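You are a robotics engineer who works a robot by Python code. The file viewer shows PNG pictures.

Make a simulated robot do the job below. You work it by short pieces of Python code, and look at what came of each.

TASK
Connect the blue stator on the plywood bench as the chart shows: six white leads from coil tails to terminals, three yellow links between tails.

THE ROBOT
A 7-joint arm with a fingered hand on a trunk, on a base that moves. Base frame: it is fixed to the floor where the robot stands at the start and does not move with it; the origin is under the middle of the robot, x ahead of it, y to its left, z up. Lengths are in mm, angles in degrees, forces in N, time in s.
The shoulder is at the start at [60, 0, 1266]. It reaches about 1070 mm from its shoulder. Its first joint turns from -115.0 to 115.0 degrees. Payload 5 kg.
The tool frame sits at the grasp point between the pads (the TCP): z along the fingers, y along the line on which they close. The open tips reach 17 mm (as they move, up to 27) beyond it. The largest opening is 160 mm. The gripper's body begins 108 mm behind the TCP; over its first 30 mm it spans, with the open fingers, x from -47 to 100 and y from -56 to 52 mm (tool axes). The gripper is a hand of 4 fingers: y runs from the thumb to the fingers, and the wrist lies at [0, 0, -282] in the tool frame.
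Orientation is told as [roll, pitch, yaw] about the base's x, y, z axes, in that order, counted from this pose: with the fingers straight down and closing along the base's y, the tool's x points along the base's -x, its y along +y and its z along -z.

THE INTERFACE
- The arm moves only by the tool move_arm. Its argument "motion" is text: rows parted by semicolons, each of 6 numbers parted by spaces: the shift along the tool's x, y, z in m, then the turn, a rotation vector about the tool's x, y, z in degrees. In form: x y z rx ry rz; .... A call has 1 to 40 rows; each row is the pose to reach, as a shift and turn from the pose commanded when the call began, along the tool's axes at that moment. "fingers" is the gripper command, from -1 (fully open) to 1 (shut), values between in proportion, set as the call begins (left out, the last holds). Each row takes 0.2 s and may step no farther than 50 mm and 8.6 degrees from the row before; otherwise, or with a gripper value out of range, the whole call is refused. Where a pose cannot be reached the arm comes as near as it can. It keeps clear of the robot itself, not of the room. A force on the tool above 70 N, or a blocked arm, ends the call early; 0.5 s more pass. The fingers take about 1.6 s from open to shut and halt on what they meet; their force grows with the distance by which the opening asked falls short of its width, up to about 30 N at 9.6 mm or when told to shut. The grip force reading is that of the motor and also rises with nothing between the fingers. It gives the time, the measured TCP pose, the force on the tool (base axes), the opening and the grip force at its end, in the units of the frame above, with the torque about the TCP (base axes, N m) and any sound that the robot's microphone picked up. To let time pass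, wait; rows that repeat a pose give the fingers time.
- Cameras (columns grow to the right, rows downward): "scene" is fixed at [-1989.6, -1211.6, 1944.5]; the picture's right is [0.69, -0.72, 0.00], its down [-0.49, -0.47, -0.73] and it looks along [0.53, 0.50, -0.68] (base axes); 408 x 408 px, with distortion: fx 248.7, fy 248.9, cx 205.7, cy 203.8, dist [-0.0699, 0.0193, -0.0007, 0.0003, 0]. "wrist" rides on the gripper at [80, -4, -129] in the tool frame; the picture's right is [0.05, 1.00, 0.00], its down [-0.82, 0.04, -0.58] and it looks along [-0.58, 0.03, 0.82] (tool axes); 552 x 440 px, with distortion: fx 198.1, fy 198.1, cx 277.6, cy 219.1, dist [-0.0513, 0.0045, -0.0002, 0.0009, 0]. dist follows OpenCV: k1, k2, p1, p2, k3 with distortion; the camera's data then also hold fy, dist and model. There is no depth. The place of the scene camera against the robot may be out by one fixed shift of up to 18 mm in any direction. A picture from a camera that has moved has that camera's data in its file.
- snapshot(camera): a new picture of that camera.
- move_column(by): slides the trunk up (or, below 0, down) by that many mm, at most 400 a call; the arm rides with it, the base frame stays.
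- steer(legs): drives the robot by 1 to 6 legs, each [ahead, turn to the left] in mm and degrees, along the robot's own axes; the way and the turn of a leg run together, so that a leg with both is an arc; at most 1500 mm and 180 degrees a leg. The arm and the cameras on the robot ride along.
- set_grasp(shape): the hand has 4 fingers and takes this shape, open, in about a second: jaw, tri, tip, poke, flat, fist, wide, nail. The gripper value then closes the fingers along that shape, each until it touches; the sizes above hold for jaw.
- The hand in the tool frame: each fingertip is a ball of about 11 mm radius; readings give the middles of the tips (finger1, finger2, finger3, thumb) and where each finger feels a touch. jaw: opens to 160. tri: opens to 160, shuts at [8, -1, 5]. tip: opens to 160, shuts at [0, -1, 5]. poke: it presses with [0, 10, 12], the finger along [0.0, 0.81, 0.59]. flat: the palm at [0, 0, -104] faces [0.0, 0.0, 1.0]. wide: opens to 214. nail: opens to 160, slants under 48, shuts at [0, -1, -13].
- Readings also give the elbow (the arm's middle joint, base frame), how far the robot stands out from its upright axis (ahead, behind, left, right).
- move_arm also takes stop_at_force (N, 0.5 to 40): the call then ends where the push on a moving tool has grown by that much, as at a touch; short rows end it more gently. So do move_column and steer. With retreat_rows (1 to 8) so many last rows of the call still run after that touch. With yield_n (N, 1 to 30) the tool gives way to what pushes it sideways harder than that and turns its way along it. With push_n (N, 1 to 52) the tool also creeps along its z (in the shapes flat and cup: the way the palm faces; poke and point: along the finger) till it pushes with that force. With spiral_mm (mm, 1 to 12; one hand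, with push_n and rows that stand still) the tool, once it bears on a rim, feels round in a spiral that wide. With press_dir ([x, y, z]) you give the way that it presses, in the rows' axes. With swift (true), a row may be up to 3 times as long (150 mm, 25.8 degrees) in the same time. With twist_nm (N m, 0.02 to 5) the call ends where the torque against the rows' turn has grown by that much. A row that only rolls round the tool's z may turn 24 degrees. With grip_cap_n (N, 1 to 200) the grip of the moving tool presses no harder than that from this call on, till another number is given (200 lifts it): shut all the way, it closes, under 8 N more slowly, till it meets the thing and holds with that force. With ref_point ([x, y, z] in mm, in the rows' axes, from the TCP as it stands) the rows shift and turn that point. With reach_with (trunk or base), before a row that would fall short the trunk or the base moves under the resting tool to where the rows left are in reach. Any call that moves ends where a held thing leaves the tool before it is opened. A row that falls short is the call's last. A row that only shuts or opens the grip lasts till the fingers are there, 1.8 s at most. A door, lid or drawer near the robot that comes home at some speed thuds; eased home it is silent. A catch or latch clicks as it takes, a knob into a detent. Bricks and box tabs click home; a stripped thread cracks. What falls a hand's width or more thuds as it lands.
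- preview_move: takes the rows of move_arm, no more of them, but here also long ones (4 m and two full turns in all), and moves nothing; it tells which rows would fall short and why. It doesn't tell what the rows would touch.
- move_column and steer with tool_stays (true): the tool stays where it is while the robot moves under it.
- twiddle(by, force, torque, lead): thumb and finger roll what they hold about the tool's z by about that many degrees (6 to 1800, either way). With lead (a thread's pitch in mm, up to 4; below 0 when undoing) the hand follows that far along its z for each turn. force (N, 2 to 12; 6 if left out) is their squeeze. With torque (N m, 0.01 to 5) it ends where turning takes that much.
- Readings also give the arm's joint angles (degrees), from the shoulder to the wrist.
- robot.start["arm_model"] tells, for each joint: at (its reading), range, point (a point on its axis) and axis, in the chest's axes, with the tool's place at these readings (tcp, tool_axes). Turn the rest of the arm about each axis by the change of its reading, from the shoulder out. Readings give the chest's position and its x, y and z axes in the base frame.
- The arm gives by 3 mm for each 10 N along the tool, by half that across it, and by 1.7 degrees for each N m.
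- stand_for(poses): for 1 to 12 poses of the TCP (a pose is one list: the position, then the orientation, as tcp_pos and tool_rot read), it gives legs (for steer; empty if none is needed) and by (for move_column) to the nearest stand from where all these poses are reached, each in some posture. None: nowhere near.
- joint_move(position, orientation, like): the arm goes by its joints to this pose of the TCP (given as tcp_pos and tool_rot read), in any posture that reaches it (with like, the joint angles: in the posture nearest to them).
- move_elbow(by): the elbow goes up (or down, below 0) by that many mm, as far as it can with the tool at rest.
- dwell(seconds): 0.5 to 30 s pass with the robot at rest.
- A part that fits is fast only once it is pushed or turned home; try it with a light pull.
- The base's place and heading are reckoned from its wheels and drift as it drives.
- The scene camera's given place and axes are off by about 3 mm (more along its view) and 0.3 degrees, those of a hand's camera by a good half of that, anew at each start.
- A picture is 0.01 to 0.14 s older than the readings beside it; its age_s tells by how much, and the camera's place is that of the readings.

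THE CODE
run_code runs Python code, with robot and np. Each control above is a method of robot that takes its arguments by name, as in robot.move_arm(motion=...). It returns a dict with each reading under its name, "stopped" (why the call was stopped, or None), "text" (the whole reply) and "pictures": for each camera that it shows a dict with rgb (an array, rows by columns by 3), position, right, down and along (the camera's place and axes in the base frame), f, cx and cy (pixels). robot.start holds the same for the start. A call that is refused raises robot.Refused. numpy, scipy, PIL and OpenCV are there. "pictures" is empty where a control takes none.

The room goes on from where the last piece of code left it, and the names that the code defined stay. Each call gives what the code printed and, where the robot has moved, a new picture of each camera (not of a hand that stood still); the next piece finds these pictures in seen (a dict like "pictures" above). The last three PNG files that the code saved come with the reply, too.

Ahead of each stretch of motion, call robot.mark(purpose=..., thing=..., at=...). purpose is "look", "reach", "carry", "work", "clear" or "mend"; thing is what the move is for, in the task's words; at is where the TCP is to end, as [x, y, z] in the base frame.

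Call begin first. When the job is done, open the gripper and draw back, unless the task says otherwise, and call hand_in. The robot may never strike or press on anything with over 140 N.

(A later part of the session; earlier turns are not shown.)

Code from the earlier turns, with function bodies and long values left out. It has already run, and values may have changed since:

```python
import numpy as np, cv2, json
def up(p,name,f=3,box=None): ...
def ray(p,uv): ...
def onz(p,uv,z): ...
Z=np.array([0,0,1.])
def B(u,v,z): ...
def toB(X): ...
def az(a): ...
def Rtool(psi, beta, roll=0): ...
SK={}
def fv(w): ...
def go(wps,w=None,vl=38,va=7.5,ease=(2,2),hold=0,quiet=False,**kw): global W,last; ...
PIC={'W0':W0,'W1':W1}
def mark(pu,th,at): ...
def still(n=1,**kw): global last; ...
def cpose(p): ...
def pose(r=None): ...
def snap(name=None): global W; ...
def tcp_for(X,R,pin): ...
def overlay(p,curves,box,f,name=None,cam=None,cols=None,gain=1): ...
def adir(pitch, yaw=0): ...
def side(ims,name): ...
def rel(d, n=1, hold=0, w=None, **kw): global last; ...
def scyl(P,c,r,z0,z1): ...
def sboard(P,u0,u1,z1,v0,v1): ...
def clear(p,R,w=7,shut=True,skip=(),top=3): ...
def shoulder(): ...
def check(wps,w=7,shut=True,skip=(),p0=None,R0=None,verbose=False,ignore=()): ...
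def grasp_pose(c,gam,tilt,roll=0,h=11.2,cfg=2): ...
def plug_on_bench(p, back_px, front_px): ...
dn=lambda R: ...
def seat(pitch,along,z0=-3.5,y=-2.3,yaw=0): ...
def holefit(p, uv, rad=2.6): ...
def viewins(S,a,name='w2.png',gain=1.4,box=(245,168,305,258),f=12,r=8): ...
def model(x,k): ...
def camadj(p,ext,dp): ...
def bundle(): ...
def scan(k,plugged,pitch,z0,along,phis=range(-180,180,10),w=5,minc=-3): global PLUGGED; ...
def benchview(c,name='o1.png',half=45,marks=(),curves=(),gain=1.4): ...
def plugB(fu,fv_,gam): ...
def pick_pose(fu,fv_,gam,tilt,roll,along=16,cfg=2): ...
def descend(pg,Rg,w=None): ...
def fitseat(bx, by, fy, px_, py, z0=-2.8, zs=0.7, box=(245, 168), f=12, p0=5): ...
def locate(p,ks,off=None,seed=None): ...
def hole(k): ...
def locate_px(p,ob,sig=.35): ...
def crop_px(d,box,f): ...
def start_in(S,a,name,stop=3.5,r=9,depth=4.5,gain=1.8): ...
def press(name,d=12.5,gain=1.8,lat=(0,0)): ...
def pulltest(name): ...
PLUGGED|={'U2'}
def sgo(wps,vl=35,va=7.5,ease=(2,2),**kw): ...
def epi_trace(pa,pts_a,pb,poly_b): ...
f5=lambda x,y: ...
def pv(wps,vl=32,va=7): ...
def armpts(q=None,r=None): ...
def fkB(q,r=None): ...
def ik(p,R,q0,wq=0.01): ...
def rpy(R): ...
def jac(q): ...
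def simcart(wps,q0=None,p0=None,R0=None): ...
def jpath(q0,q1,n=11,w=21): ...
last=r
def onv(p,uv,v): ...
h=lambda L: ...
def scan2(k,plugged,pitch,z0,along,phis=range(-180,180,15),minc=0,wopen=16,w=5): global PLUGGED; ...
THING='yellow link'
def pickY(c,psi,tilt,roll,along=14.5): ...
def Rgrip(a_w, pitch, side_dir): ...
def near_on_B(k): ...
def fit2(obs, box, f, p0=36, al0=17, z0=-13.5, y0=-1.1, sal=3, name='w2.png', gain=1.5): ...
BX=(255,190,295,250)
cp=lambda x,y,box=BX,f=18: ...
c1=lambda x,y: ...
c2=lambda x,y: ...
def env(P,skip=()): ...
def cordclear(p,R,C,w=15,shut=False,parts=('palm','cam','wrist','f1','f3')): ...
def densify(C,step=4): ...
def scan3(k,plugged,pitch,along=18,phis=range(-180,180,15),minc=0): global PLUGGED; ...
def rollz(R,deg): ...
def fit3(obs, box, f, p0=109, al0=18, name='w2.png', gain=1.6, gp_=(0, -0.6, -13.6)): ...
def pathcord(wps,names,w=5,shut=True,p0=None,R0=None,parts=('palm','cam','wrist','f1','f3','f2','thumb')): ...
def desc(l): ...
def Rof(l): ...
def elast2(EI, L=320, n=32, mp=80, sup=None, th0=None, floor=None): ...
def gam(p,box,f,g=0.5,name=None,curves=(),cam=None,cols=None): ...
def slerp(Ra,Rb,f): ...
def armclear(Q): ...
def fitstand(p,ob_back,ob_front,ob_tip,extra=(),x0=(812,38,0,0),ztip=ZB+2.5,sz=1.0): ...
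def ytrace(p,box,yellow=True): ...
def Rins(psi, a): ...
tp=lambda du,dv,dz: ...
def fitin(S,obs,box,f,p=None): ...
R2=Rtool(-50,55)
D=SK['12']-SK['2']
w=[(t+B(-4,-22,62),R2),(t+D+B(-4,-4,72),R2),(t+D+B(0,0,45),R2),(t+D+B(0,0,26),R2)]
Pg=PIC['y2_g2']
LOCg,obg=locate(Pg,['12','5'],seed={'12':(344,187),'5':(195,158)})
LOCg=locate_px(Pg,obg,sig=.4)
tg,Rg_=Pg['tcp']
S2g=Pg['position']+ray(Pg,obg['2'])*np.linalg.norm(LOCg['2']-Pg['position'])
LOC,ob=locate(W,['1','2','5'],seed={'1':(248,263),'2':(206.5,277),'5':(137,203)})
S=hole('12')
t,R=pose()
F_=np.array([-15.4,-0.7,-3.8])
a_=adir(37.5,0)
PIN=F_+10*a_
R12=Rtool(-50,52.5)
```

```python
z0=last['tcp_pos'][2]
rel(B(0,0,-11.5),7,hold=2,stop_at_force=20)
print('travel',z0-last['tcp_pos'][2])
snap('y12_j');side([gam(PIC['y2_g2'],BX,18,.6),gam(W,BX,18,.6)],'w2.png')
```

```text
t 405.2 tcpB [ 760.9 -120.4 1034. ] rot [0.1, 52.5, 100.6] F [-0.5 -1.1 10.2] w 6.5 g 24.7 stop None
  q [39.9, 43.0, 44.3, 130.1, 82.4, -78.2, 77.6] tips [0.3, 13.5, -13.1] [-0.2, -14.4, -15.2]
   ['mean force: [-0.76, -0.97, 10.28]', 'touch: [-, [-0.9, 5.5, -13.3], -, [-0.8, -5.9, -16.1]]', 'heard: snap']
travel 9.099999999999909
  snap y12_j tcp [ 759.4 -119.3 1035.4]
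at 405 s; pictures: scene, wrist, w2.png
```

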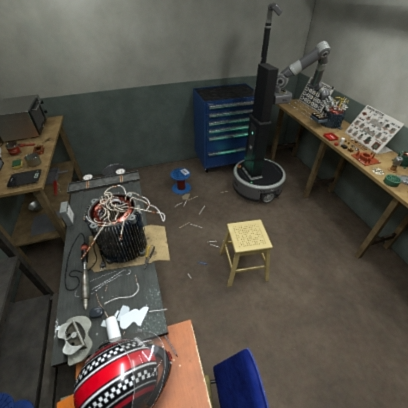

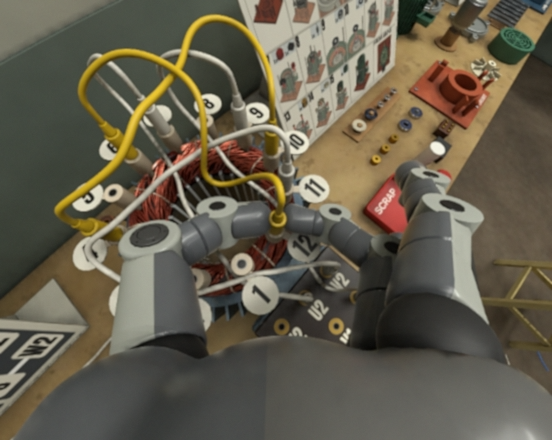

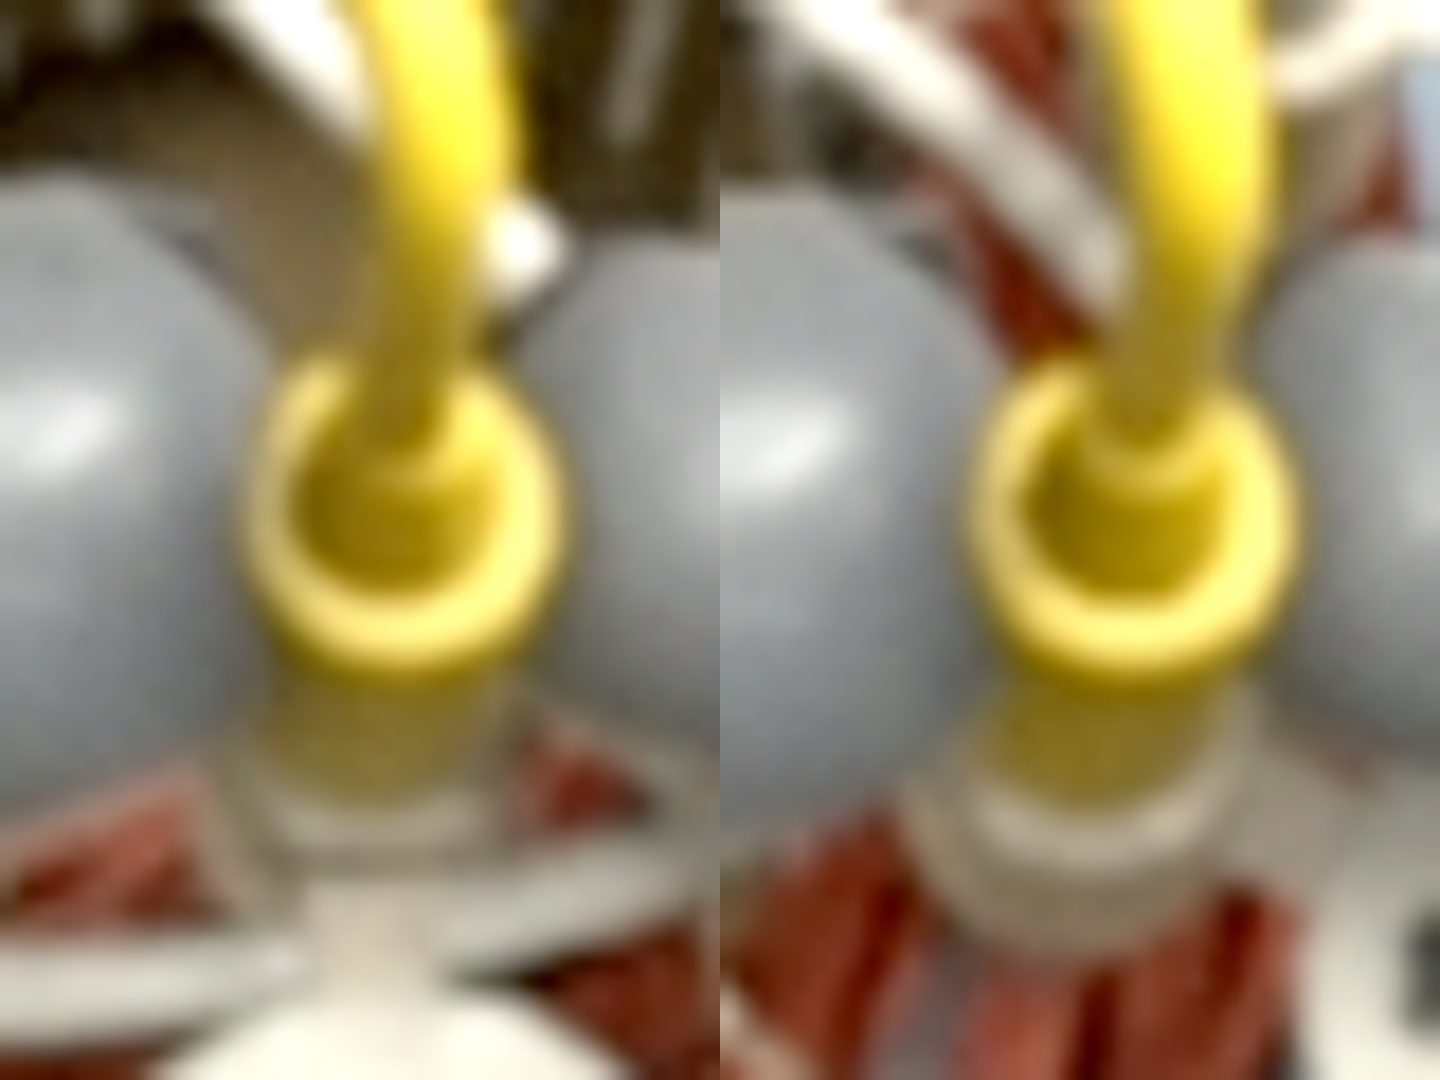

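```python
rel(B(0,0,6.2),2,hold=2)
PLUGGED.add('12')
P0=set(PLUGGED)
print('nails')
for k,ex in [('2',[]),('V1',[]),('V1',['W2']),('U1',['V1']),('U1',['V1','W2']),('W2',[]),('W2',['V1']),('W2',['V1','U1']),('3',['2']),('3',['2','1']),('1',['2']),('1',['2','3'])]:
    print(ex,end=' ');scan2(k,P0|set(ex),15,-1.5,13.5,phis=range(-180,180,10))
print('G')
for k,ex in [('U1',['V1']),('2',[]),('3',['2']),('3',[]),('1',['2']),('5',['2','8']),('8',['2'])]:
    print(ex,end=' ');scan3(k,P0|set(ex),112)
```

```text
t 406.1 tcpB [ 759.5 -118.7 1035.1] rot [0.3, 52.5, 100.7] F [-1.  -1.3 -2.2] w 5.4 g 25.1 stop None
  q [39.8, 42.6, 44.3, 130.3, 82.7, -78.0, 77.6] tips [-0.4, 13.5, -11.4] [-0.2, -14.4, -15.2]
   ['mean force: [-0.58, -1.42, -3.03]', 'touch: [-, [-1.0, 6.2, -14.3], -, [-0.9, -5.6, -15.5]]']
nails
[] 2 pitch 15 -90:3 -80:5 -70:5 -60:7 -50:7
[] V1 pitch 15 -80:6 -70:6 -60:6 -50:6 -40:6(wd319) -30:6(wd300) -20:6(wd292) -10:5(wd296)
['W2'] V1 pitch 15 -50:6 -40:6(wd319) -30:6(wd300) -20:6(wd292) -10:5(wd296)
['V1'] U1 pitch 15 -100:6 -90:6 -80:6 -70:6 -60:6 -50:6 -40:6
['V1', 'W2'] U1 pitch 15 -80:6 -70:6 -60:6 -50:6 -40:6
[] W2 pitch 15 
['V1'] W2 pitch 15 
['V1', 'U1'] W2 pitch 15 
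['2'] 3 pitch 15 -80:4
['2', '1'] 3 pitch 15 -80:4
['2'] 1 pitch 15 -90:0 -20:4(wd314)
['2', '3'] 1 pitch 15 -20:4(wd314)
G
['V1'] U1 pitch 112 -105:1 -60:6 135:2 150:4
[] 2 pitch 112 -165:8 -150:8 -135:8 -120:8 -105:8 -90:8 -75:2 120:2 135:8 150:8 165:2
['2'] 3 pitch 112 -180:8 -165:8 -150:8 -135:8 -120:2 165:6
[] 3 pitch 112 -180:8 -165:8 -150:8 -135:8 -120:2 120:3 135:8 150:8 165:8
['2'] 1 pitch 112 -135:6 -120:8 -105:8 -90:8 -75:8 -60:2
['2', '8'] 5 pitch 112 -180:2 105:6 120:8 135:8 150:8 165:8
['2'] 8 pitch 112 15:6 30:8 45:8 60:8 75:8 90:2
at 406 s; pictures: scene, wrist
```

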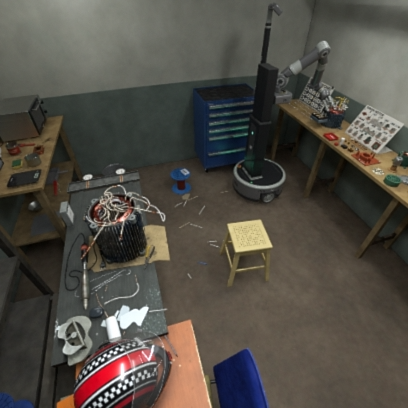

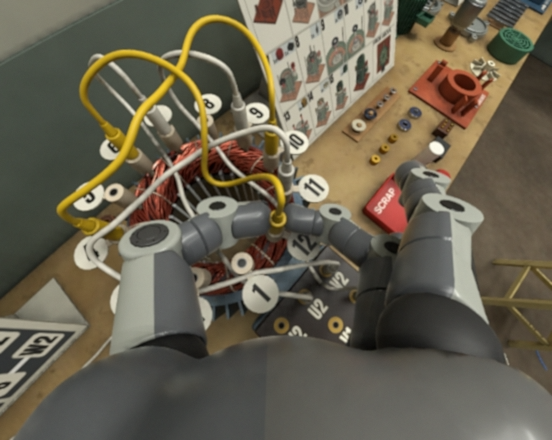

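```python
t,R=pose()
pg,Rg=pick_pose(750.5,256,-90,20,7.5,13.5);ph=pg+B(0,6,44)
print(clear(pg,Rg,20,False),clear(pg,Rg,3,True))
w=[(t+az(130)*24+Z*10,R),(t+az(135)*70+Z*35,R),(B(700,40,1065),slerp(R,Rg,.3)),(B(715,170,1000),slerp(R,Rg,.68)),(B(745,262,915),slerp(R,Rg,.96)),(ph,Rg)]
check(w,17,False);print(pv(w))
Q,em=simcart(w);print(em,np.abs(np.diff(Q,axis=0)).max(),Q[::12].round(),Q[-1].round())
```

```text
[(1.6, 'thumb', 'bench'), (16.0, 'f1', 'chart'), (165.8, 'f1', 'wall')] [(-8.2, 'f1', 'bench'), (33.8, 'f1', 'chart'), (188.8, 'f1', 'wall')]
n 55 wrist dist 339 608 min at 12 [(2.8, 'f2', 'plug12', 0), (11.6, 'thumb', 'tails', 0), (15.9, 'f2', 'tags', 0), (30.1, 'f1', 'chart', 54), (31.3, 'f2', 'plug11', 0)]
(26, 'every row is in reach')
0.002981282785762852 2.900167381385799 [[ 39.  42.  45. 132.  84. -79.  79.]
 [ 37.  33.  53. 140.  93. -77.  66.]
 [ 36.  34.  60. 138.  99. -72.  34.]
 [ 30.  43.  62. 131. 106. -74.   1.]
 [ 21.  55.  61. 118. 115. -81. -30.]
 [ 10.  71.  60.  98. 122. -91. -61.]] [  6.  78.  58.  90. 120. -93. -69.]
at 406 s; pictures: scene, wrist
```

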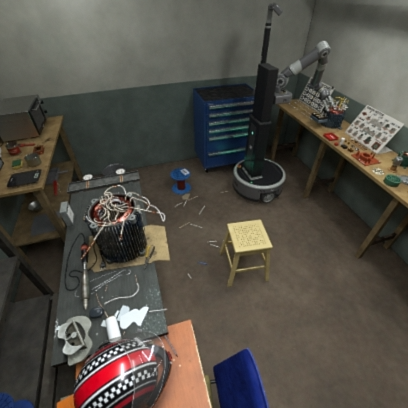

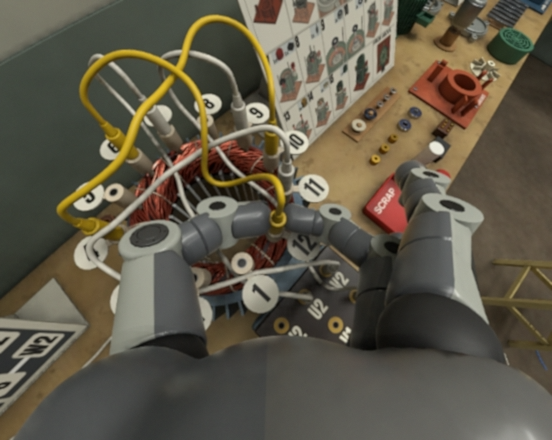

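```python
for tl,ro in ((20,7.5),(15,9),(14,10),(12,10)):
    p_,R_=pick_pose(750.5,256,-90,tl,ro,13.5);print(tl,ro,clear(p_,R_,3,True,top=2))
pg,Rg=pick_pose(750.5,256,-90,15,9.5,13.5);ph=pg+B(0,8,44)
w=[(t+az(130)*24+Z*10,R),(t+az(130)*70+Z*35,R),(B(705,45,1065),slerp(R,Rg,.3)),(B(715,170,1000),slerp(R,Rg,.68)),(B(743,262,915),slerp(R,Rg,.96)),(ph,Rg)]
mark('clear',THING,w[1][0])
still(1,fingers=fv(17))
mark('reach',THING,pg)
sgo(w,vl=32,va=7.5)
snap('y2h');up(W,'w1.png',2)
benchview((752,272),curves=plugB(750.5,256,-90))
```

```text
20 7.5 [(-8.2, 'f1', 'bench'), (33.8, 'f1', 'chart')]
15 9 [(-3.5, 'f1', 'bench'), (34.6, 'f1', 'chart')]
14 10 [(-1.2, 'f1', 'bench'), (35.2, 'f1', 'chart')]
12 10 [(-0.5, 'f1', 'bench'), (35.5, 'f1', 'chart')]
t 407.4 tcpB [ 760.4 -117.6 1036.9] rot [0.2, 52.5, 100.7] F [-0.9 -0.   0.2] w 16.9 g 0.1 stop None
  q [39.8, 42.5, 44.4, 130.4, 82.9, -78.0, 77.5] tips [0.3, 18.9, -12.2] [0.7, -21.3, -14.6]
   []
t 413.0 tcpB [753.  272.5 867.5] rot [9.9, -14.7, -122.3] F [0.5 0.1 0.3] w 17.4 g 0.1 stop None
  q [9.2, 76.3, 58.4, 94.5, 115.4, -85.2, -70.0] tips [0.3, 18.9, -12.2] [0.7, -21.3, -14.6]
  rows 25 err [ 0.6 -4.2  0.1] [ 0.04 -0.11 -0.25]
   ["joints allow a turn about the tool's z of: [280.0, -110.0]"]
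  snap y2h tcp [752.9 273.8 868.5]
at 413 s; pictures: scene, wrist, w1.png, o1.png
```

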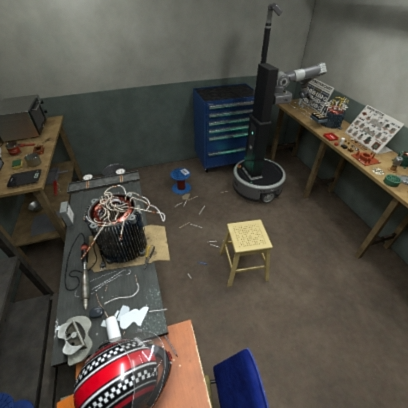

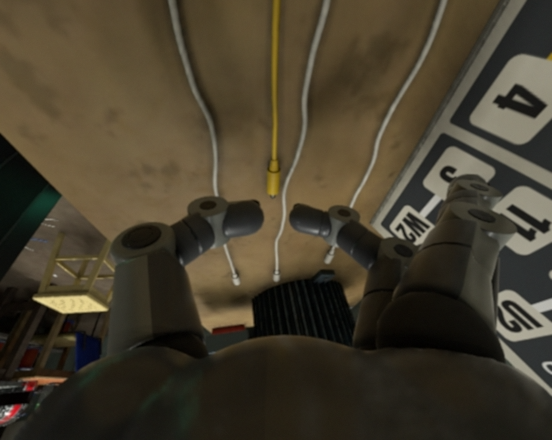

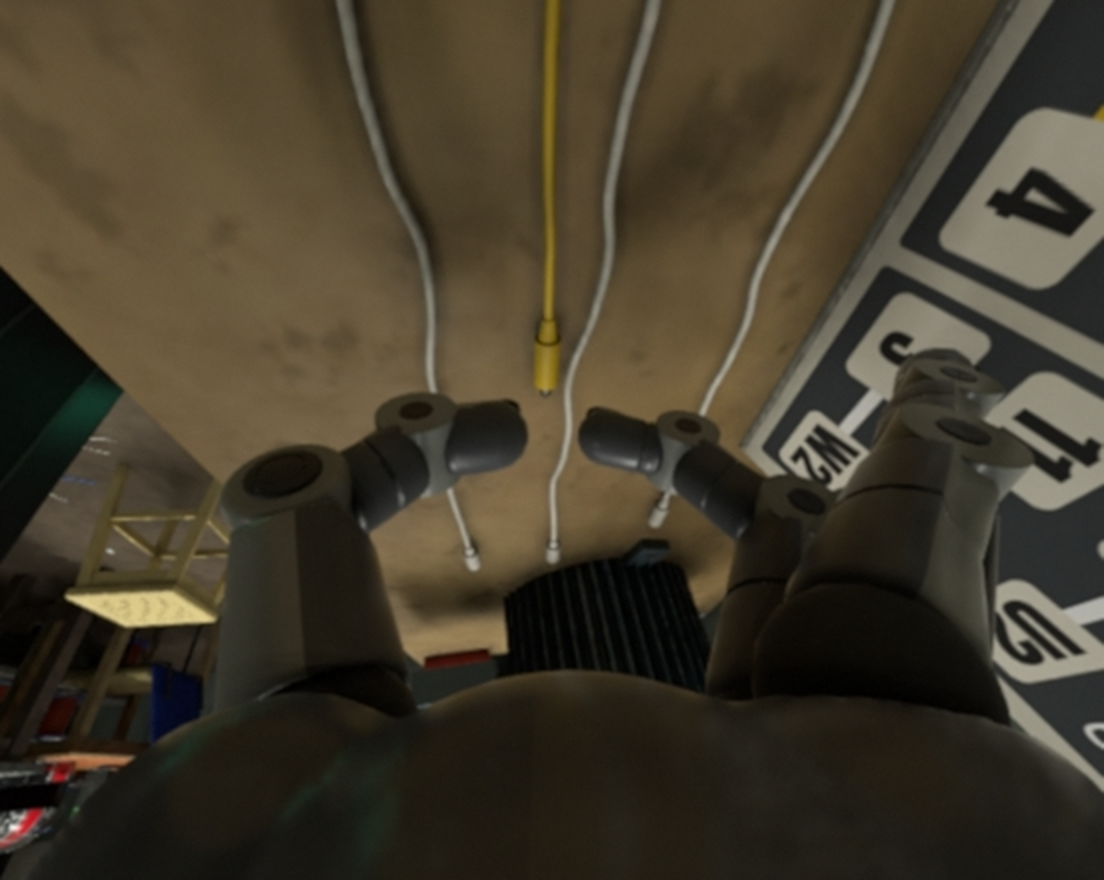

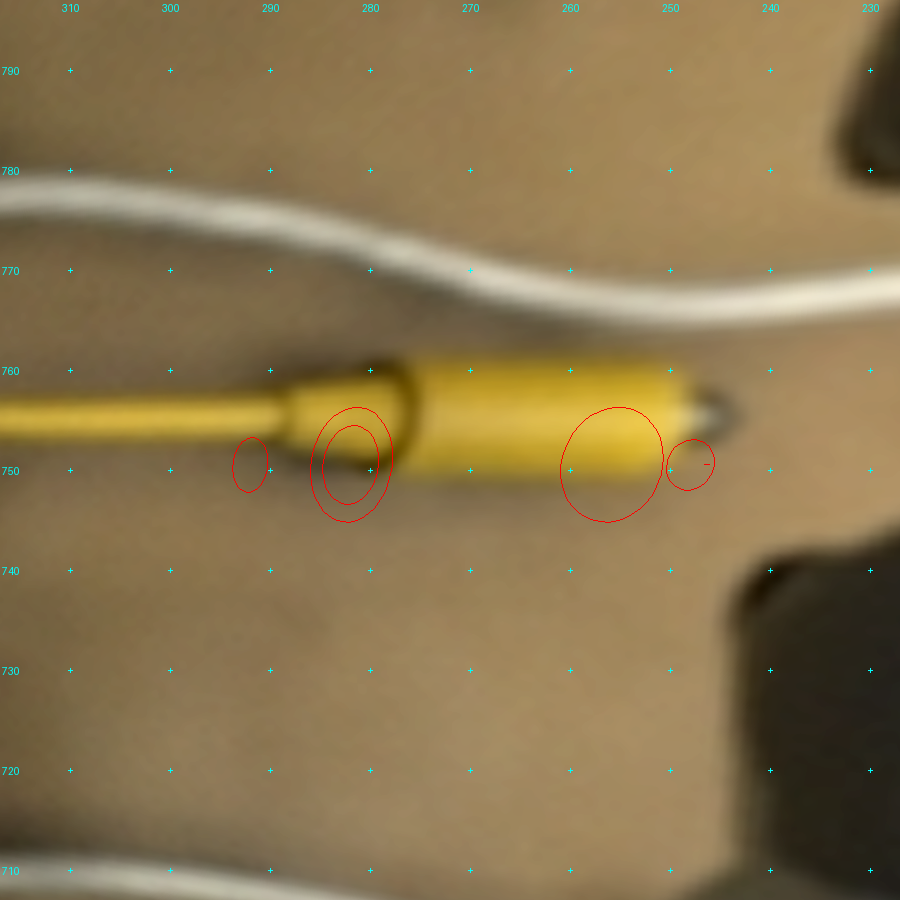

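```python
pg,Rg=pick_pose(747.2,253.2,-90,15,9.5,14)
mark('reach',THING,pg)
descend(pg,Rg,w=24)
snap('y2d');overlay(W,plugB(755.2,253.2,-90),(225,150,335,260),8,'w2.png',gain=1.6)
```

```text
["joints allow a turn about the tool's z of: [280.0, -110.0]"]
t 415.5 tcpB [750.  266.8 825.3] rot [9.7, -14.7, -121.9] F [1.2 1.  2.4] w 23.9 g 0.1 stop stopped in row 4: the force on the tool changed by as much as was asked; the commanded pose now lies on the row's line, as far along as the tool got
  q [8.9, 80.1, 56.1, 93.5, 110.8, -82.6, -70.0] tips [-0.7, 23.2, -12.1] [-0.2, -24.9, -14.0]
  rows 4 err [0.9 0.4 7.9] [0.14 0.06 0.1 ]
   ["joints allow a turn about the tool's z of: [280.0, -110.0]", "stopped in row 4: the force on the tool changed by as much as was asked; the commanded pose now lies on the row's line, as far along as the tool got"]
  expected z 823.4 torque [0.04, 0.06, -0.01] [[29.1, 123.6, -14.9], [-0.7, 23.2, -12.1], [-29.3, 125.4, -14.8], [-0.2, -24.9, -14.0]]
  snap y2d tcp [749.1 267.5 825.2]
at 415 s; pictures: scene, wrist, w2.png
```

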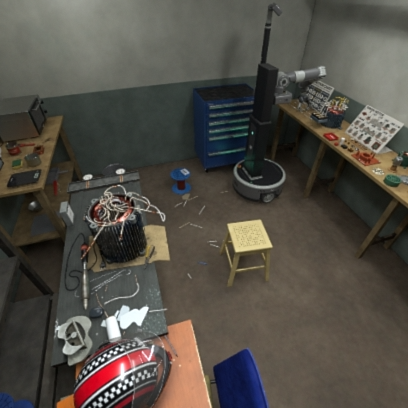

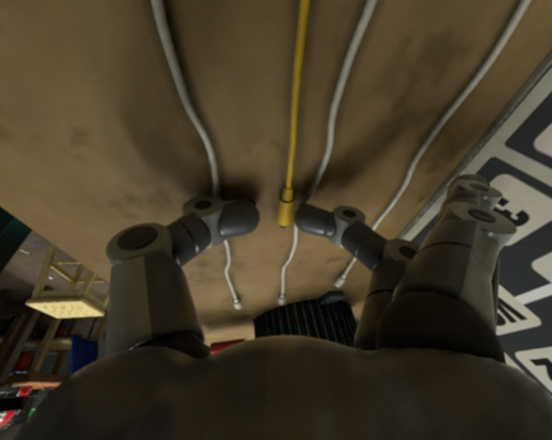

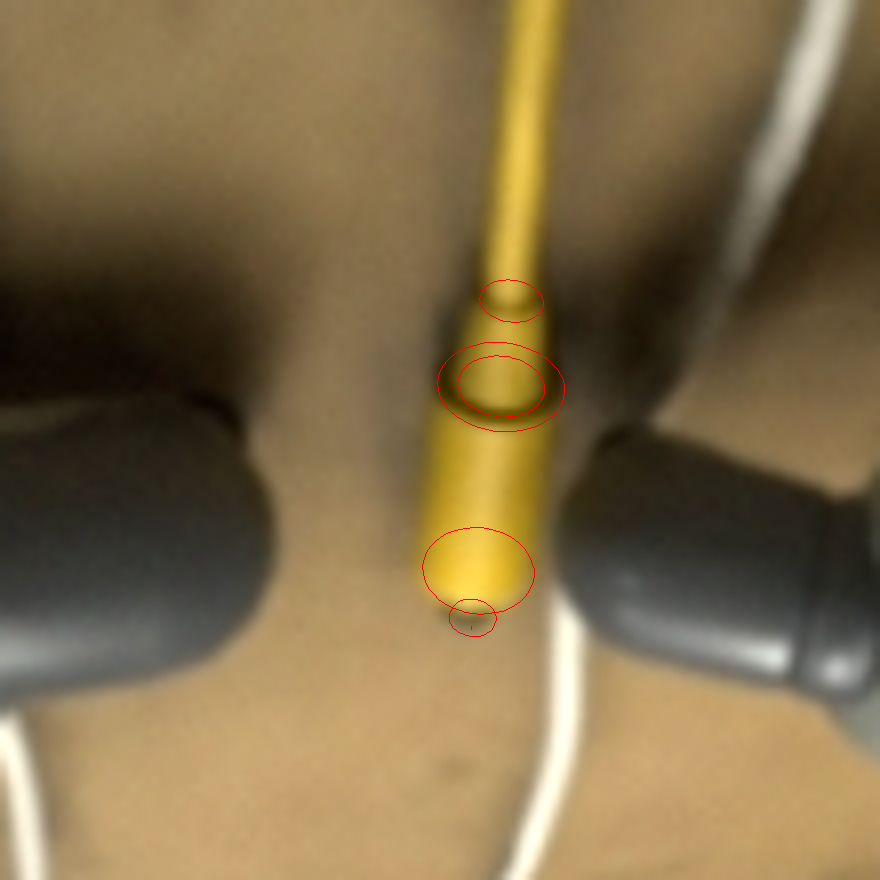

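```python
mark('work',THING,pg)
still(3,fingers=1,push_n=4,press_dir=dn(Rg),grip_cap_n=7)
mark('carry',THING,pg+[0,0,40])
rel(B(0,0,40),5,fingers=1,grip_cap_n=14)
snap('y2l');overlay(W,[],(245,168,305,258),12,'w2.png',gain=1.6)
```

```text
t 417.7 tcpB [751.  267.5 824.6] rot [10.0, -14.7, -121.9] F [-0.8 -0.9  4. ] w 2.5 g 7.0 stop None
  q [8.9, 80.1, 55.9, 93.7, 110.4, -82.4, -69.8] tips [-0.3, 11.3, -11.1] [-0.2, -17.6, -14.0]
   ['touch: [-, [-0.6, 3.9, -1.3], -, [-3.3, -8.5, -2.0]]']
t 419.1 tcpB [749.6 265.4 862.9] rot [9.8, -14.7, -121.7] F [-0.3 -0.2 -0.7] w 1.5 g 13.8 stop None
  q [9.9, 75.7, 57.4, 96.0, 114.5, -83.6, -70.4] tips [-0.3, 11.3, -11.1] [-0.1, -17.0, -13.4]
   ['touch: [-, [-1.3, 3.8, -2.3], -, [-2.1, -8.2, -1.9]]']
  snap y2l tcp [749.3 266.9 861.8]
at 419 s; pictures: scene, wrist, w2.png
```

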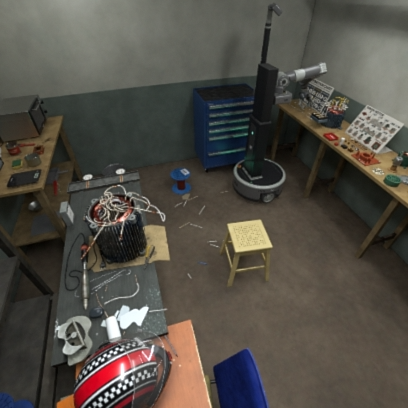

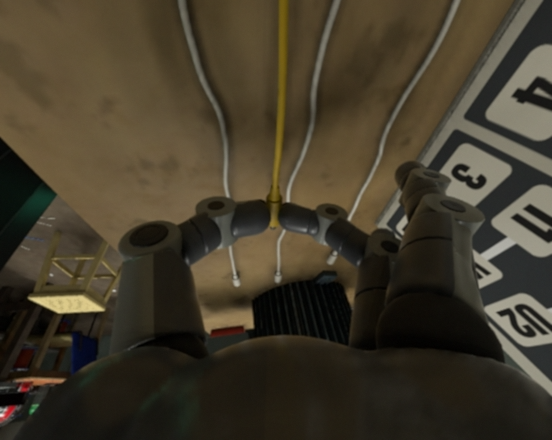

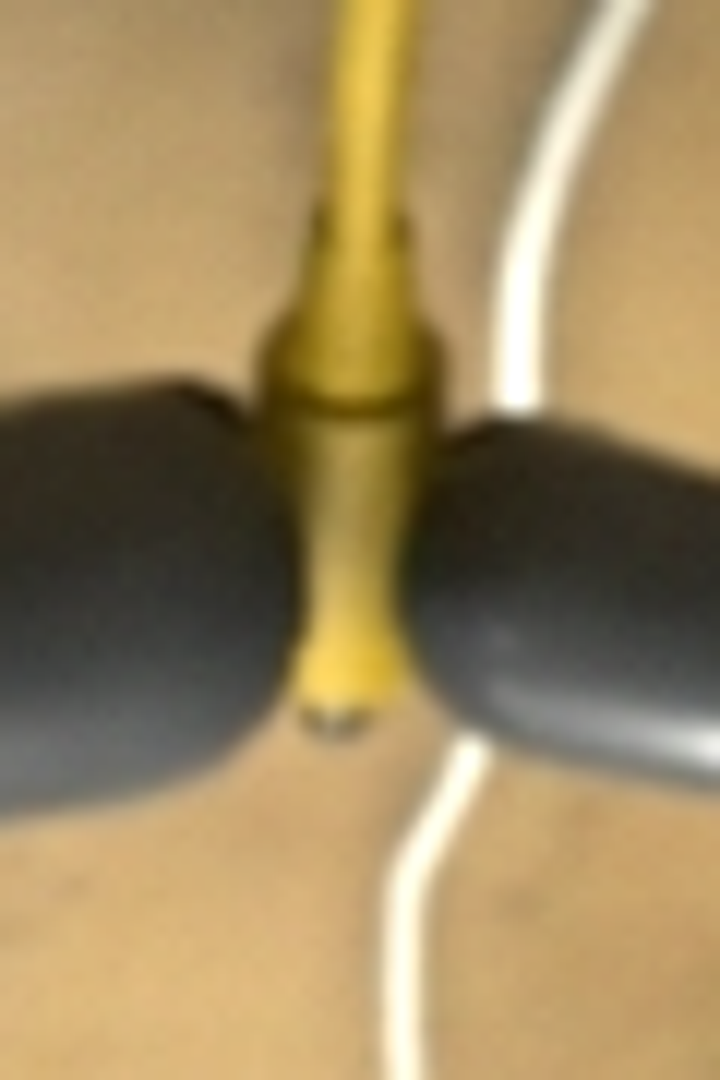

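```python
F_,a_,PIN=fitseat(350,418,708,333,742,z0=-2.0,p0=13)
pit=np.degrees(np.arctan2(a_[2],-a_[0]))
R2=Rtool(-56,90-pit);p2=tcp_for(SK['2']+[0,0,22],R2,PIN)
w=[(B(755,262,945),Rtool(78,-4,5)),(B(772,230,1040),Rtool(48,28)),(B(795,168,1110),Rtool(8,66)),(B(775,70,1115),Rtool(-30,75)),(B(772,0,1098),Rtool(-49,76)),(p2,R2)]
check(w,2);print(pv(w,26,5.5))
Q,em=simcart(w);print(em,np.abs(np.diff(Q,axis=0)).max(),Q[::12].round(),Q[-1].round())
scan2('2',PLUGGED,pit,-2,13,phis=range(-70,-30,3))
```

```text
seat pitch,along,z0,y,yaw [13.9 12.7 -2.  -3.5  0. ] res [ 0.   0.2 -0.6  0.   0.5]
n 61 wrist dist 331 577 min at 39 [(27.8, 'f3', 'tags', 60), (36.7, 'thumb', 'tails', 60), (37.3, 'thumb', 'plug4', 60), (50.3, 'f3', 'plug12', 59), (50.9, 'f1', 'bench', 0)]
(36, 'every row is in reach')
0.07880197281735994 7.424007540871315 [[  11.   75.   59.   97.  116.  -83.  -71.]
 [  30.   67.   72.  106.  122.  -71.  -66.]
 [  49.   66.   79.  119.  106.  -50.  -50.]
 [  56.   68.   82.  135.   62.  -57.    4.]
 [  52.   80.   78.  141.   49. -100.   44.]
 [  40.   80.   73.  137.   89. -155.   96.]
 [  32.   67.   57.  125.  116. -155.  123.]] [  32.   68.   56.  124.  116. -155.  124.]
2 pitch 13.936902600790056 -70:4 -67:5 -64:5 -61:6 -58:6 -55:6 -52:6 -49:6 -46:6 -43:2
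at 419 s; pictures: scene, wrist
```

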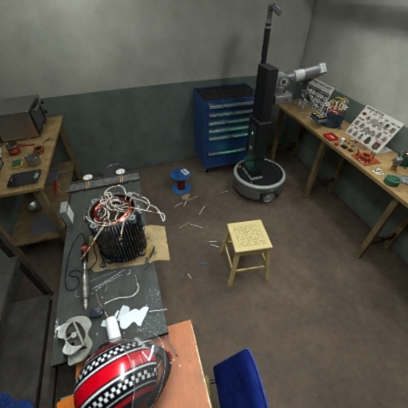

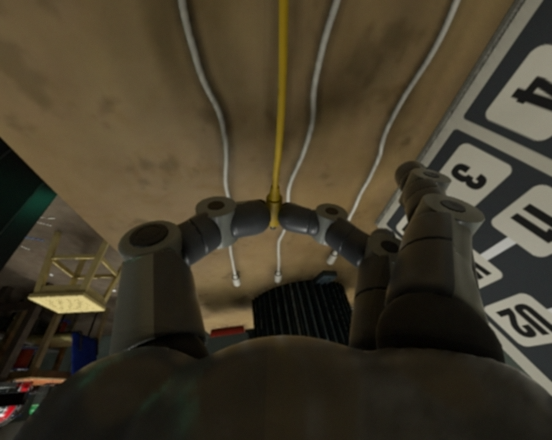

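```python
for a1,a2,a3 in [((72,-6),(32,18),(-8,52)),((70,-8),(25,10),(-15,45)),((75,-4),(38,25),(-5,58))]:
    w=[(B(755,262,945),Rtool(*a1,5)),(B(770,228,1040),Rtool(*a2)),(B(790,165,1108),Rtool(*a3)),(B(775,70,1115),Rtool(-33,71)),(B(772,0,1098),Rtool(-49,76)),(p2,R2)]
    Q,em=simcart(w);print(a1,a2,a3,round(em,2),np.abs(np.diff(Q,axis=0)).max().round(1),np.abs(np.diff(Q,axis=0)).sum().round(),Q[-1].round());check(w,2)
```

```text
(72, -6) (32, 18) (-8, 52) 0.0 5.0 593.0 [  11.   50.   32.  124.  106. -115.  110.]
n 59 wrist dist 369 579 min at 45 [(27.8, 'f3', 'tags', 58), (36.7, 'thumb', 'tails', 58), (37.3, 'thumb', 'plug4', 58), (49.8, 'f1', 'bench', 0), (50.3, 'f3', 'plug12', 57)]
(70, -8) (25, 10) (-15, 45) 0.0 4.6 577.0 [   4.   47.   24.  124.  105. -108.  108.]
n 60 wrist dist 375 587 min at 49 [(27.8, 'f3', 'tags', 59), (36.7, 'thumb', 'tails', 59), (37.3, 'thumb', 'plug4', 59), (49.0, 'f1', 'bench', 0), (50.3, 'f3', 'plug12', 58)]
(75, -4) (38, 25) (-5, 58) 0.0 5.2 610.0 [  17.   53.   39.  124.  107. -124.  112.]
n 59 wrist dist 359 577 min at 39 [(27.8, 'f3', 'tags', 58), (36.7, 'thumb', 'tails', 58), (37.3, 'thumb', 'plug4', 58), (50.3, 'f3', 'plug12', 57), (50.9, 'f1', 'bench', 0)]
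at 419 s; pictures: none, as the robot has not moved
```

```python
w=[(B(755,262,945),Rtool(72,-6,5)),(B(770,228,1040),Rtool(32,18)),(B(792,165,1108),Rtool(-8,54)),(B(777,70,1115),Rtool(-32,72)),(B(772,0,1098),Rtool(-49,76)),(p2,R2)]
mark('carry',THING,p2)
sgo(w,vl=24,va=5.3)
snap('y2_2');up(W,'w1.png',2)
side([viewins(SK['2'],a_,None,gain=1.3,r=8.3),gam(W,(245,168,305,258),12,.6)],'w2.png')
```

```text
t 426.6 tcpB [ 766.   -40.9 1073.3] rot [1.8, 76.2, 96.0] F [-0.3 -0.1 -0.2] w 1.6 g 14.3 stop None
  q [10.7, 50.0, 32.4, 124.1, 106.6, -116.5, 109.7] tips [-0.3, 11.3, -11.1] [0.2, -15.9, -13.3]
  rows 36 err [-2.1  3.   1.9] [-0.18  0.42 -0.25]
   ['touch: [-, [1.4, 4.9, -1.1], -, [2.2, -8.3, -1.6]]', "joints allow a turn about the tool's z of: [60.0, -300.0]"]
  snap y2_2 tcp [ 766.8  -38.9 1073.6]
hole-pin (bench) [  1.4  -4.8 -24.2] tool [-22.4   1.4  10.3] axis tilt [-0.003 -0.007 -1.   ]
at 427 s; pictures: scene, wrist, w1.png, w2.png
```

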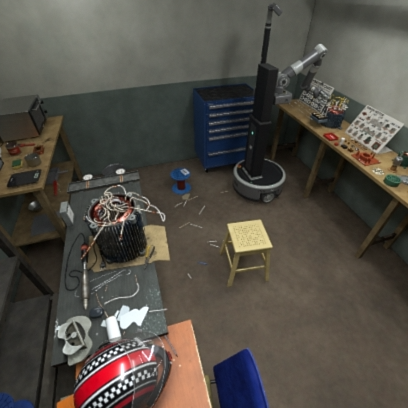

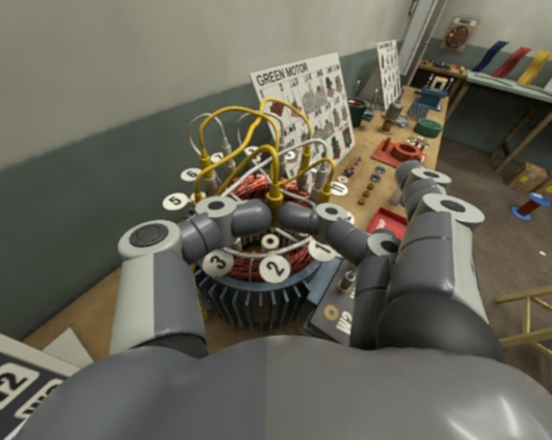

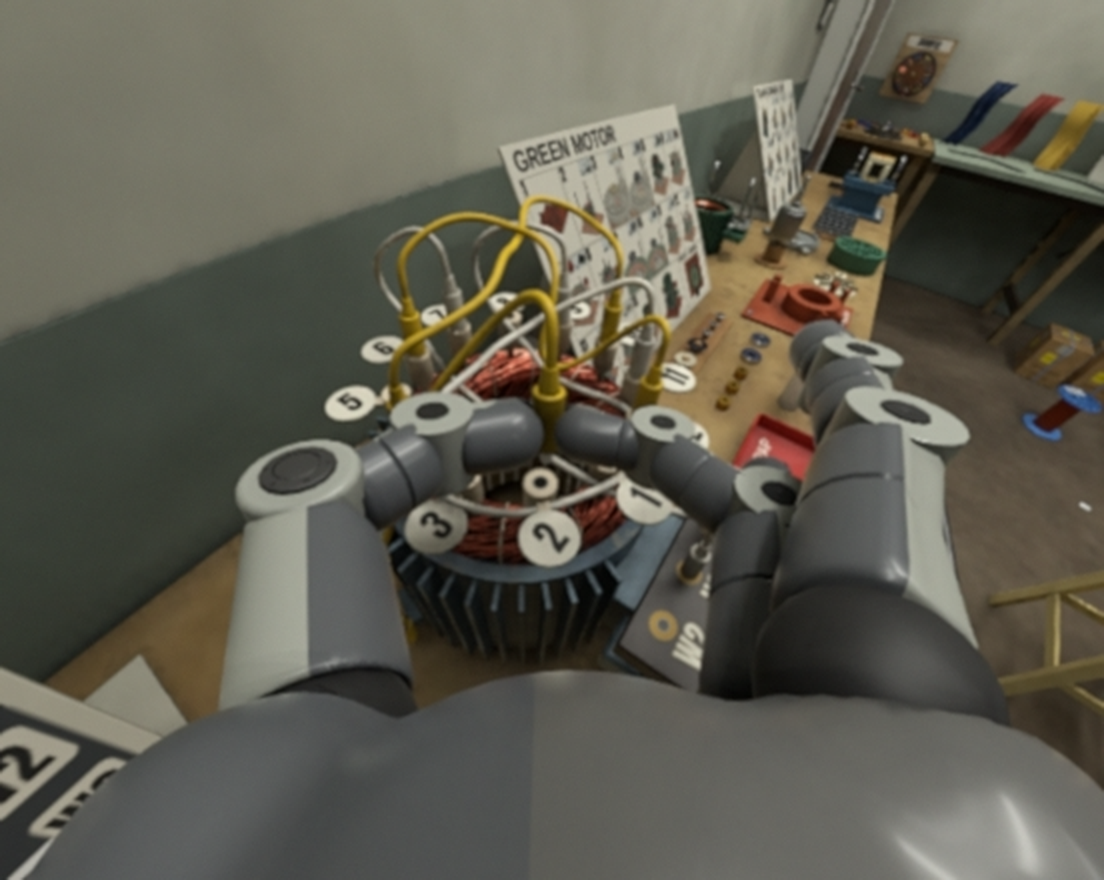

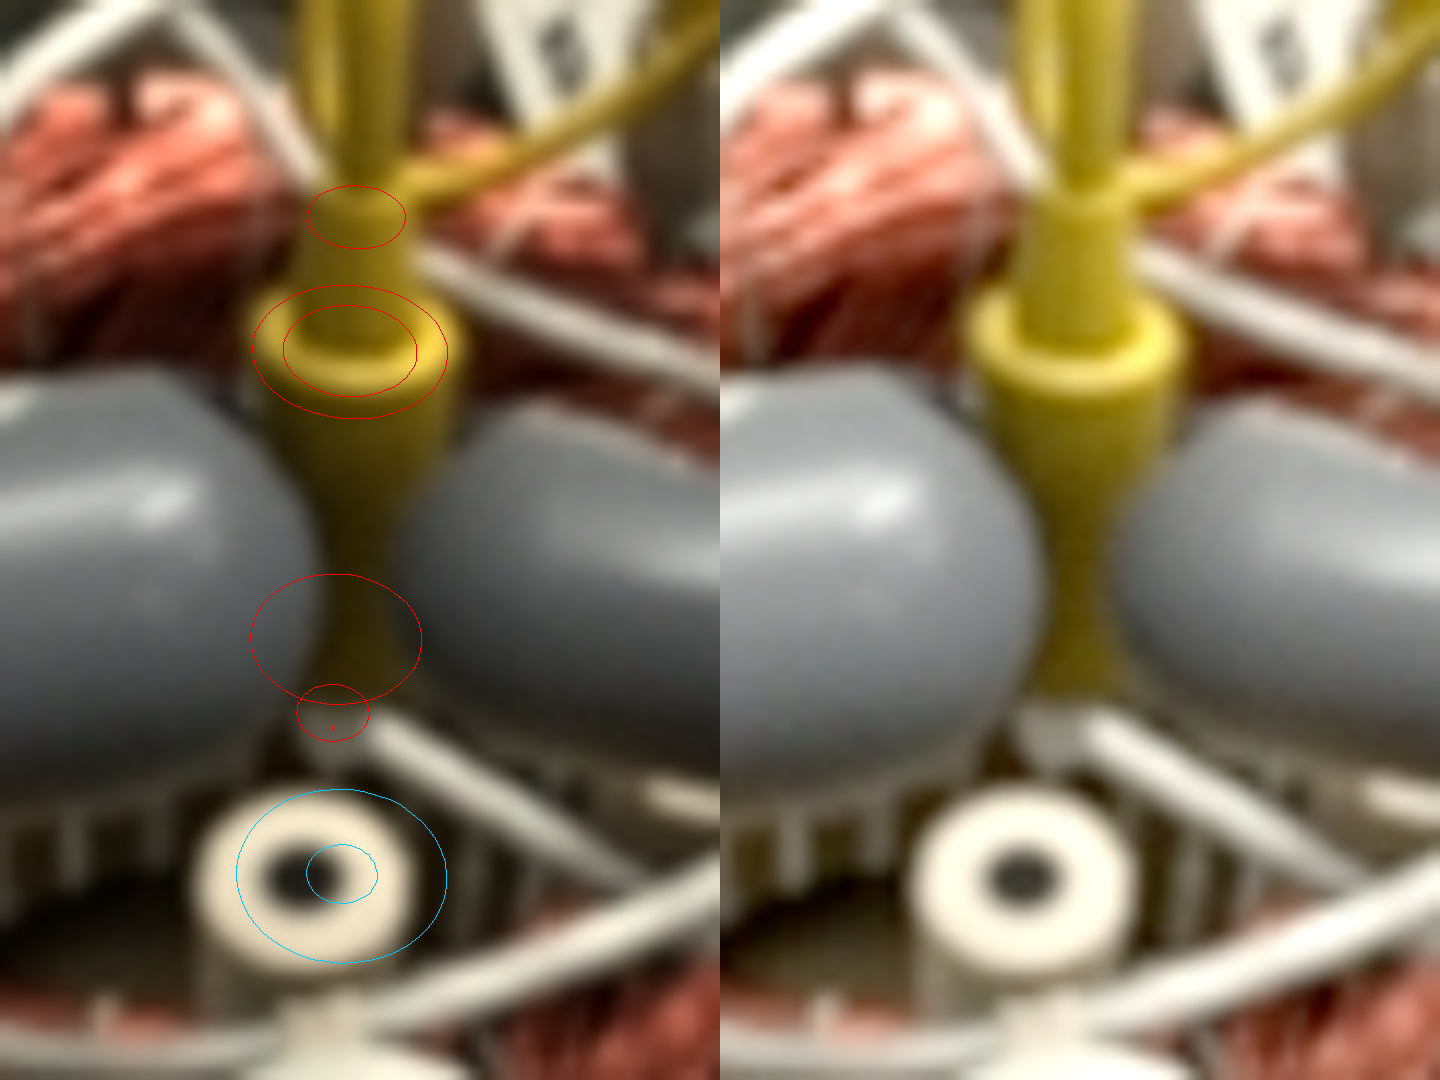

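```python
F_,a_,PIN=fitseat(355,397,706,335,763,z0=-1.6,p0=8)
pit=np.degrees(np.arctan2(a_[2],-a_[0]))
ob={'2':holefit(W,cp(303,880,(245,168),12),3.0)}
LOC=locate_px(W,ob);S=hole('2');print(toB(S).round(1))
# cross-check with the earlier picture from nearly the same pose, using tag centres
def tagc(p,seed,r=16):
    g=cv2.resize(p['rgb'][int(seed[1])-r:int(seed[1])+r,int(seed[0])-r:int(seed[0])+r].astype(np.float32),None,fx=6,fy=6,interpolation=cv2.INTER_CUBIC)
    m=(g.min(2)>0.55*np.percentile(g.min(2)[r*4:r*8,r*4:r*8],85)).astype(np.uint8)
    cs,_=cv2.findContours(m,cv2.RETR_EXTERNAL,cv2.CHAIN_APPROX_NONE);c=max(cs,key=cv2.contourArea);f=np.zeros_like(m);cv2.drawContours(f,[c],-1,1,-1)
    k=int(0.9*np.sqrt(f.sum()/np.pi))|1;f=cv2.morphologyEx(f,cv2.MORPH_OPEN,cv2.getStructuringElement(cv2.MORPH_ELLIPSE,(k,k)))
    ys,xs=np.nonzero(f);return np.array([int(seed[0])-r+(xs.mean()+.5)/6-.5,int(seed[1])-r+(ys.mean()+.5)/6-.5]),np.sqrt(f.sum()/np.pi)/6
for nm,seeds in (('y1_2',[(275,272),(218,268),(172,204)]),('y2_2',[(274,268),(218,263),(175,201)])):
    p=PIC[nm];o=[]
    for s in seeds:
        c,r_=tagc(p,s,20);o.append((toB(onz(p,c,1020)).round(1).tolist(),round(r_,2)))
    print(nm,o,toB(onz(p,holefit(p,(269.5,243.5) if nm=='y1_2' else (269.7,241),3.0),1026)).round(1))
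viewins(S,a_,'w2.png',r=8.3,gain=1.5)
```

```text
seat pitch,along,z0,y,yaw [ 8.9 12.8 -1.6 -3.2 -0.1] res [ 0.  -0.2  0.7  0.  -0.5]
shift [ 2.2  1.9 -0.3] [ 0.01 -0.02  0.02] res {'2': [0.0, -0.0]}
[ 772.2  -38.2 1026.8]
y1_2 [([752.2, -20.4, 1020.0], np.float64(15.37)), ([796.5, 5.3, 1020.0], np.float64(14.92)), ([890.8, -21.1, 1020.0], np.float64(11.01))] [ 770.8  -38.9 1026. ]
y2_2 [([754.2, -20.6, 1020.0], np.float64(15.32)), ([798.6, 5.6, 1020.0], np.float64(14.41)), ([894.0, -20.8, 1020.0], np.float64(10.52))] [ 772.5  -38.7 1026. ]
hole-pin (bench) [  4.7  -3.9 -24.4] tool [-22.3  -1.9  11.4] axis tilt [-0.05   0.067 -0.996]
at 427 s; pictures: w2.png
```

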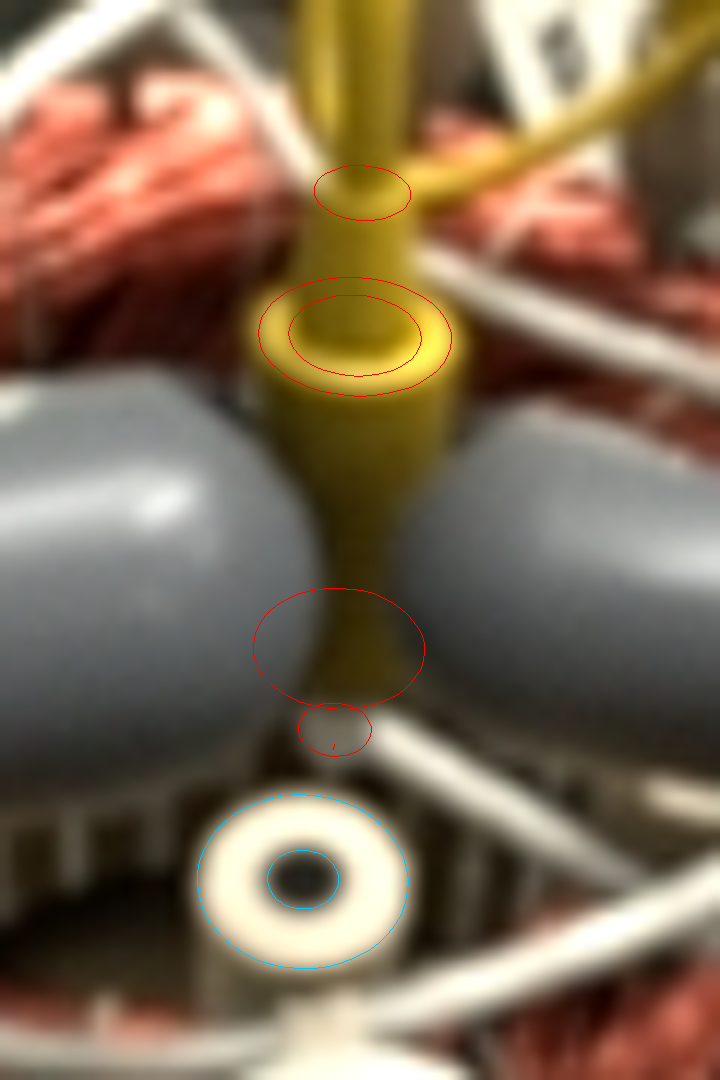

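```python
S=W['position']+ray(W,ob['2'])*np.linalg.norm(B(772.4,-38.6,1026.3)-W['position'])
R2=Rtool(-56,81)
print(clear(tcp_for(S+[0,0,-10],R2,PIN),R2,1,True),clear(tcp_for(S+[0,0,-10],R2,PIN),R2,17,False))
def enter(S,R,name,depth=4,stop=3.5,box=(245,168,305,258),f=12,r=8.3,h0=6):
    mark('work',THING,tcp_for(S+[0,0,-10],R,PIN))
    go([(tcp_for(S+[0,0,h0],R,PIN),R),(tcp_for(S+[0,0,-depth],R,PIN),R)],vl=3,va=1.5,ease=(0,0),stop_at_force=stop)
    snap(name);side([viewins(S,a_,None,r=r,gain=1.6,box=box,f=f),gam(W,box,f,.55)],'w2.png')
enter(S,R2,'y2_in')
```

```text
[(3.5, 'f2', 'tails'), (8.0, 'thumb', 'tags'), (18.5, 'f3', 'plugU2')] [(5.4, 'thumb', 'tails'), (8.0, 'thumb', 'tags'), (24.1, 'f3', 'plugU2')]
t 429.4 tcpB [ 772.5  -46.1 1049.1] rot [0.4, 80.8, 94.8] F [ 0.  -0.2  1. ] w 1.6 g 14.4 stop stopped in row 10: the force on the tool changed by as much as was asked; the commanded pose now lies on the row's line, as far along as the tool got
  q [6.2, 55.6, 26.5, 120.9, 107.0, -121.4, 117.0] tips [-0.3, 11.3, -11.1] [0.2, -15.9, -13.3]
  rows 10 err [ 2.  -4.4  4.3] [ 0.19  0.08 -0.09]
   ['touch: [-, [1.3, 4.1, -0.7], -, [2.3, -8.4, -1.3]]', "joints allow a turn about the tool's z of: [60.0, -300.0]", "stopped in row 10: the force on the tool changed by as much as was asked; the commanded pose now lies on the row's line, as far along as the tool got"]
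  snap y2_in tcp [ 772.2  -45.7 1048.1]
hole-pin (bench) [-1.7  4.   0.8] tool [ 0.1 -0.9 -4.4] axis tilt [ 0.001  0.002 -1.   ]
at 429 s; pictures: scene, wrist, w2.png
```

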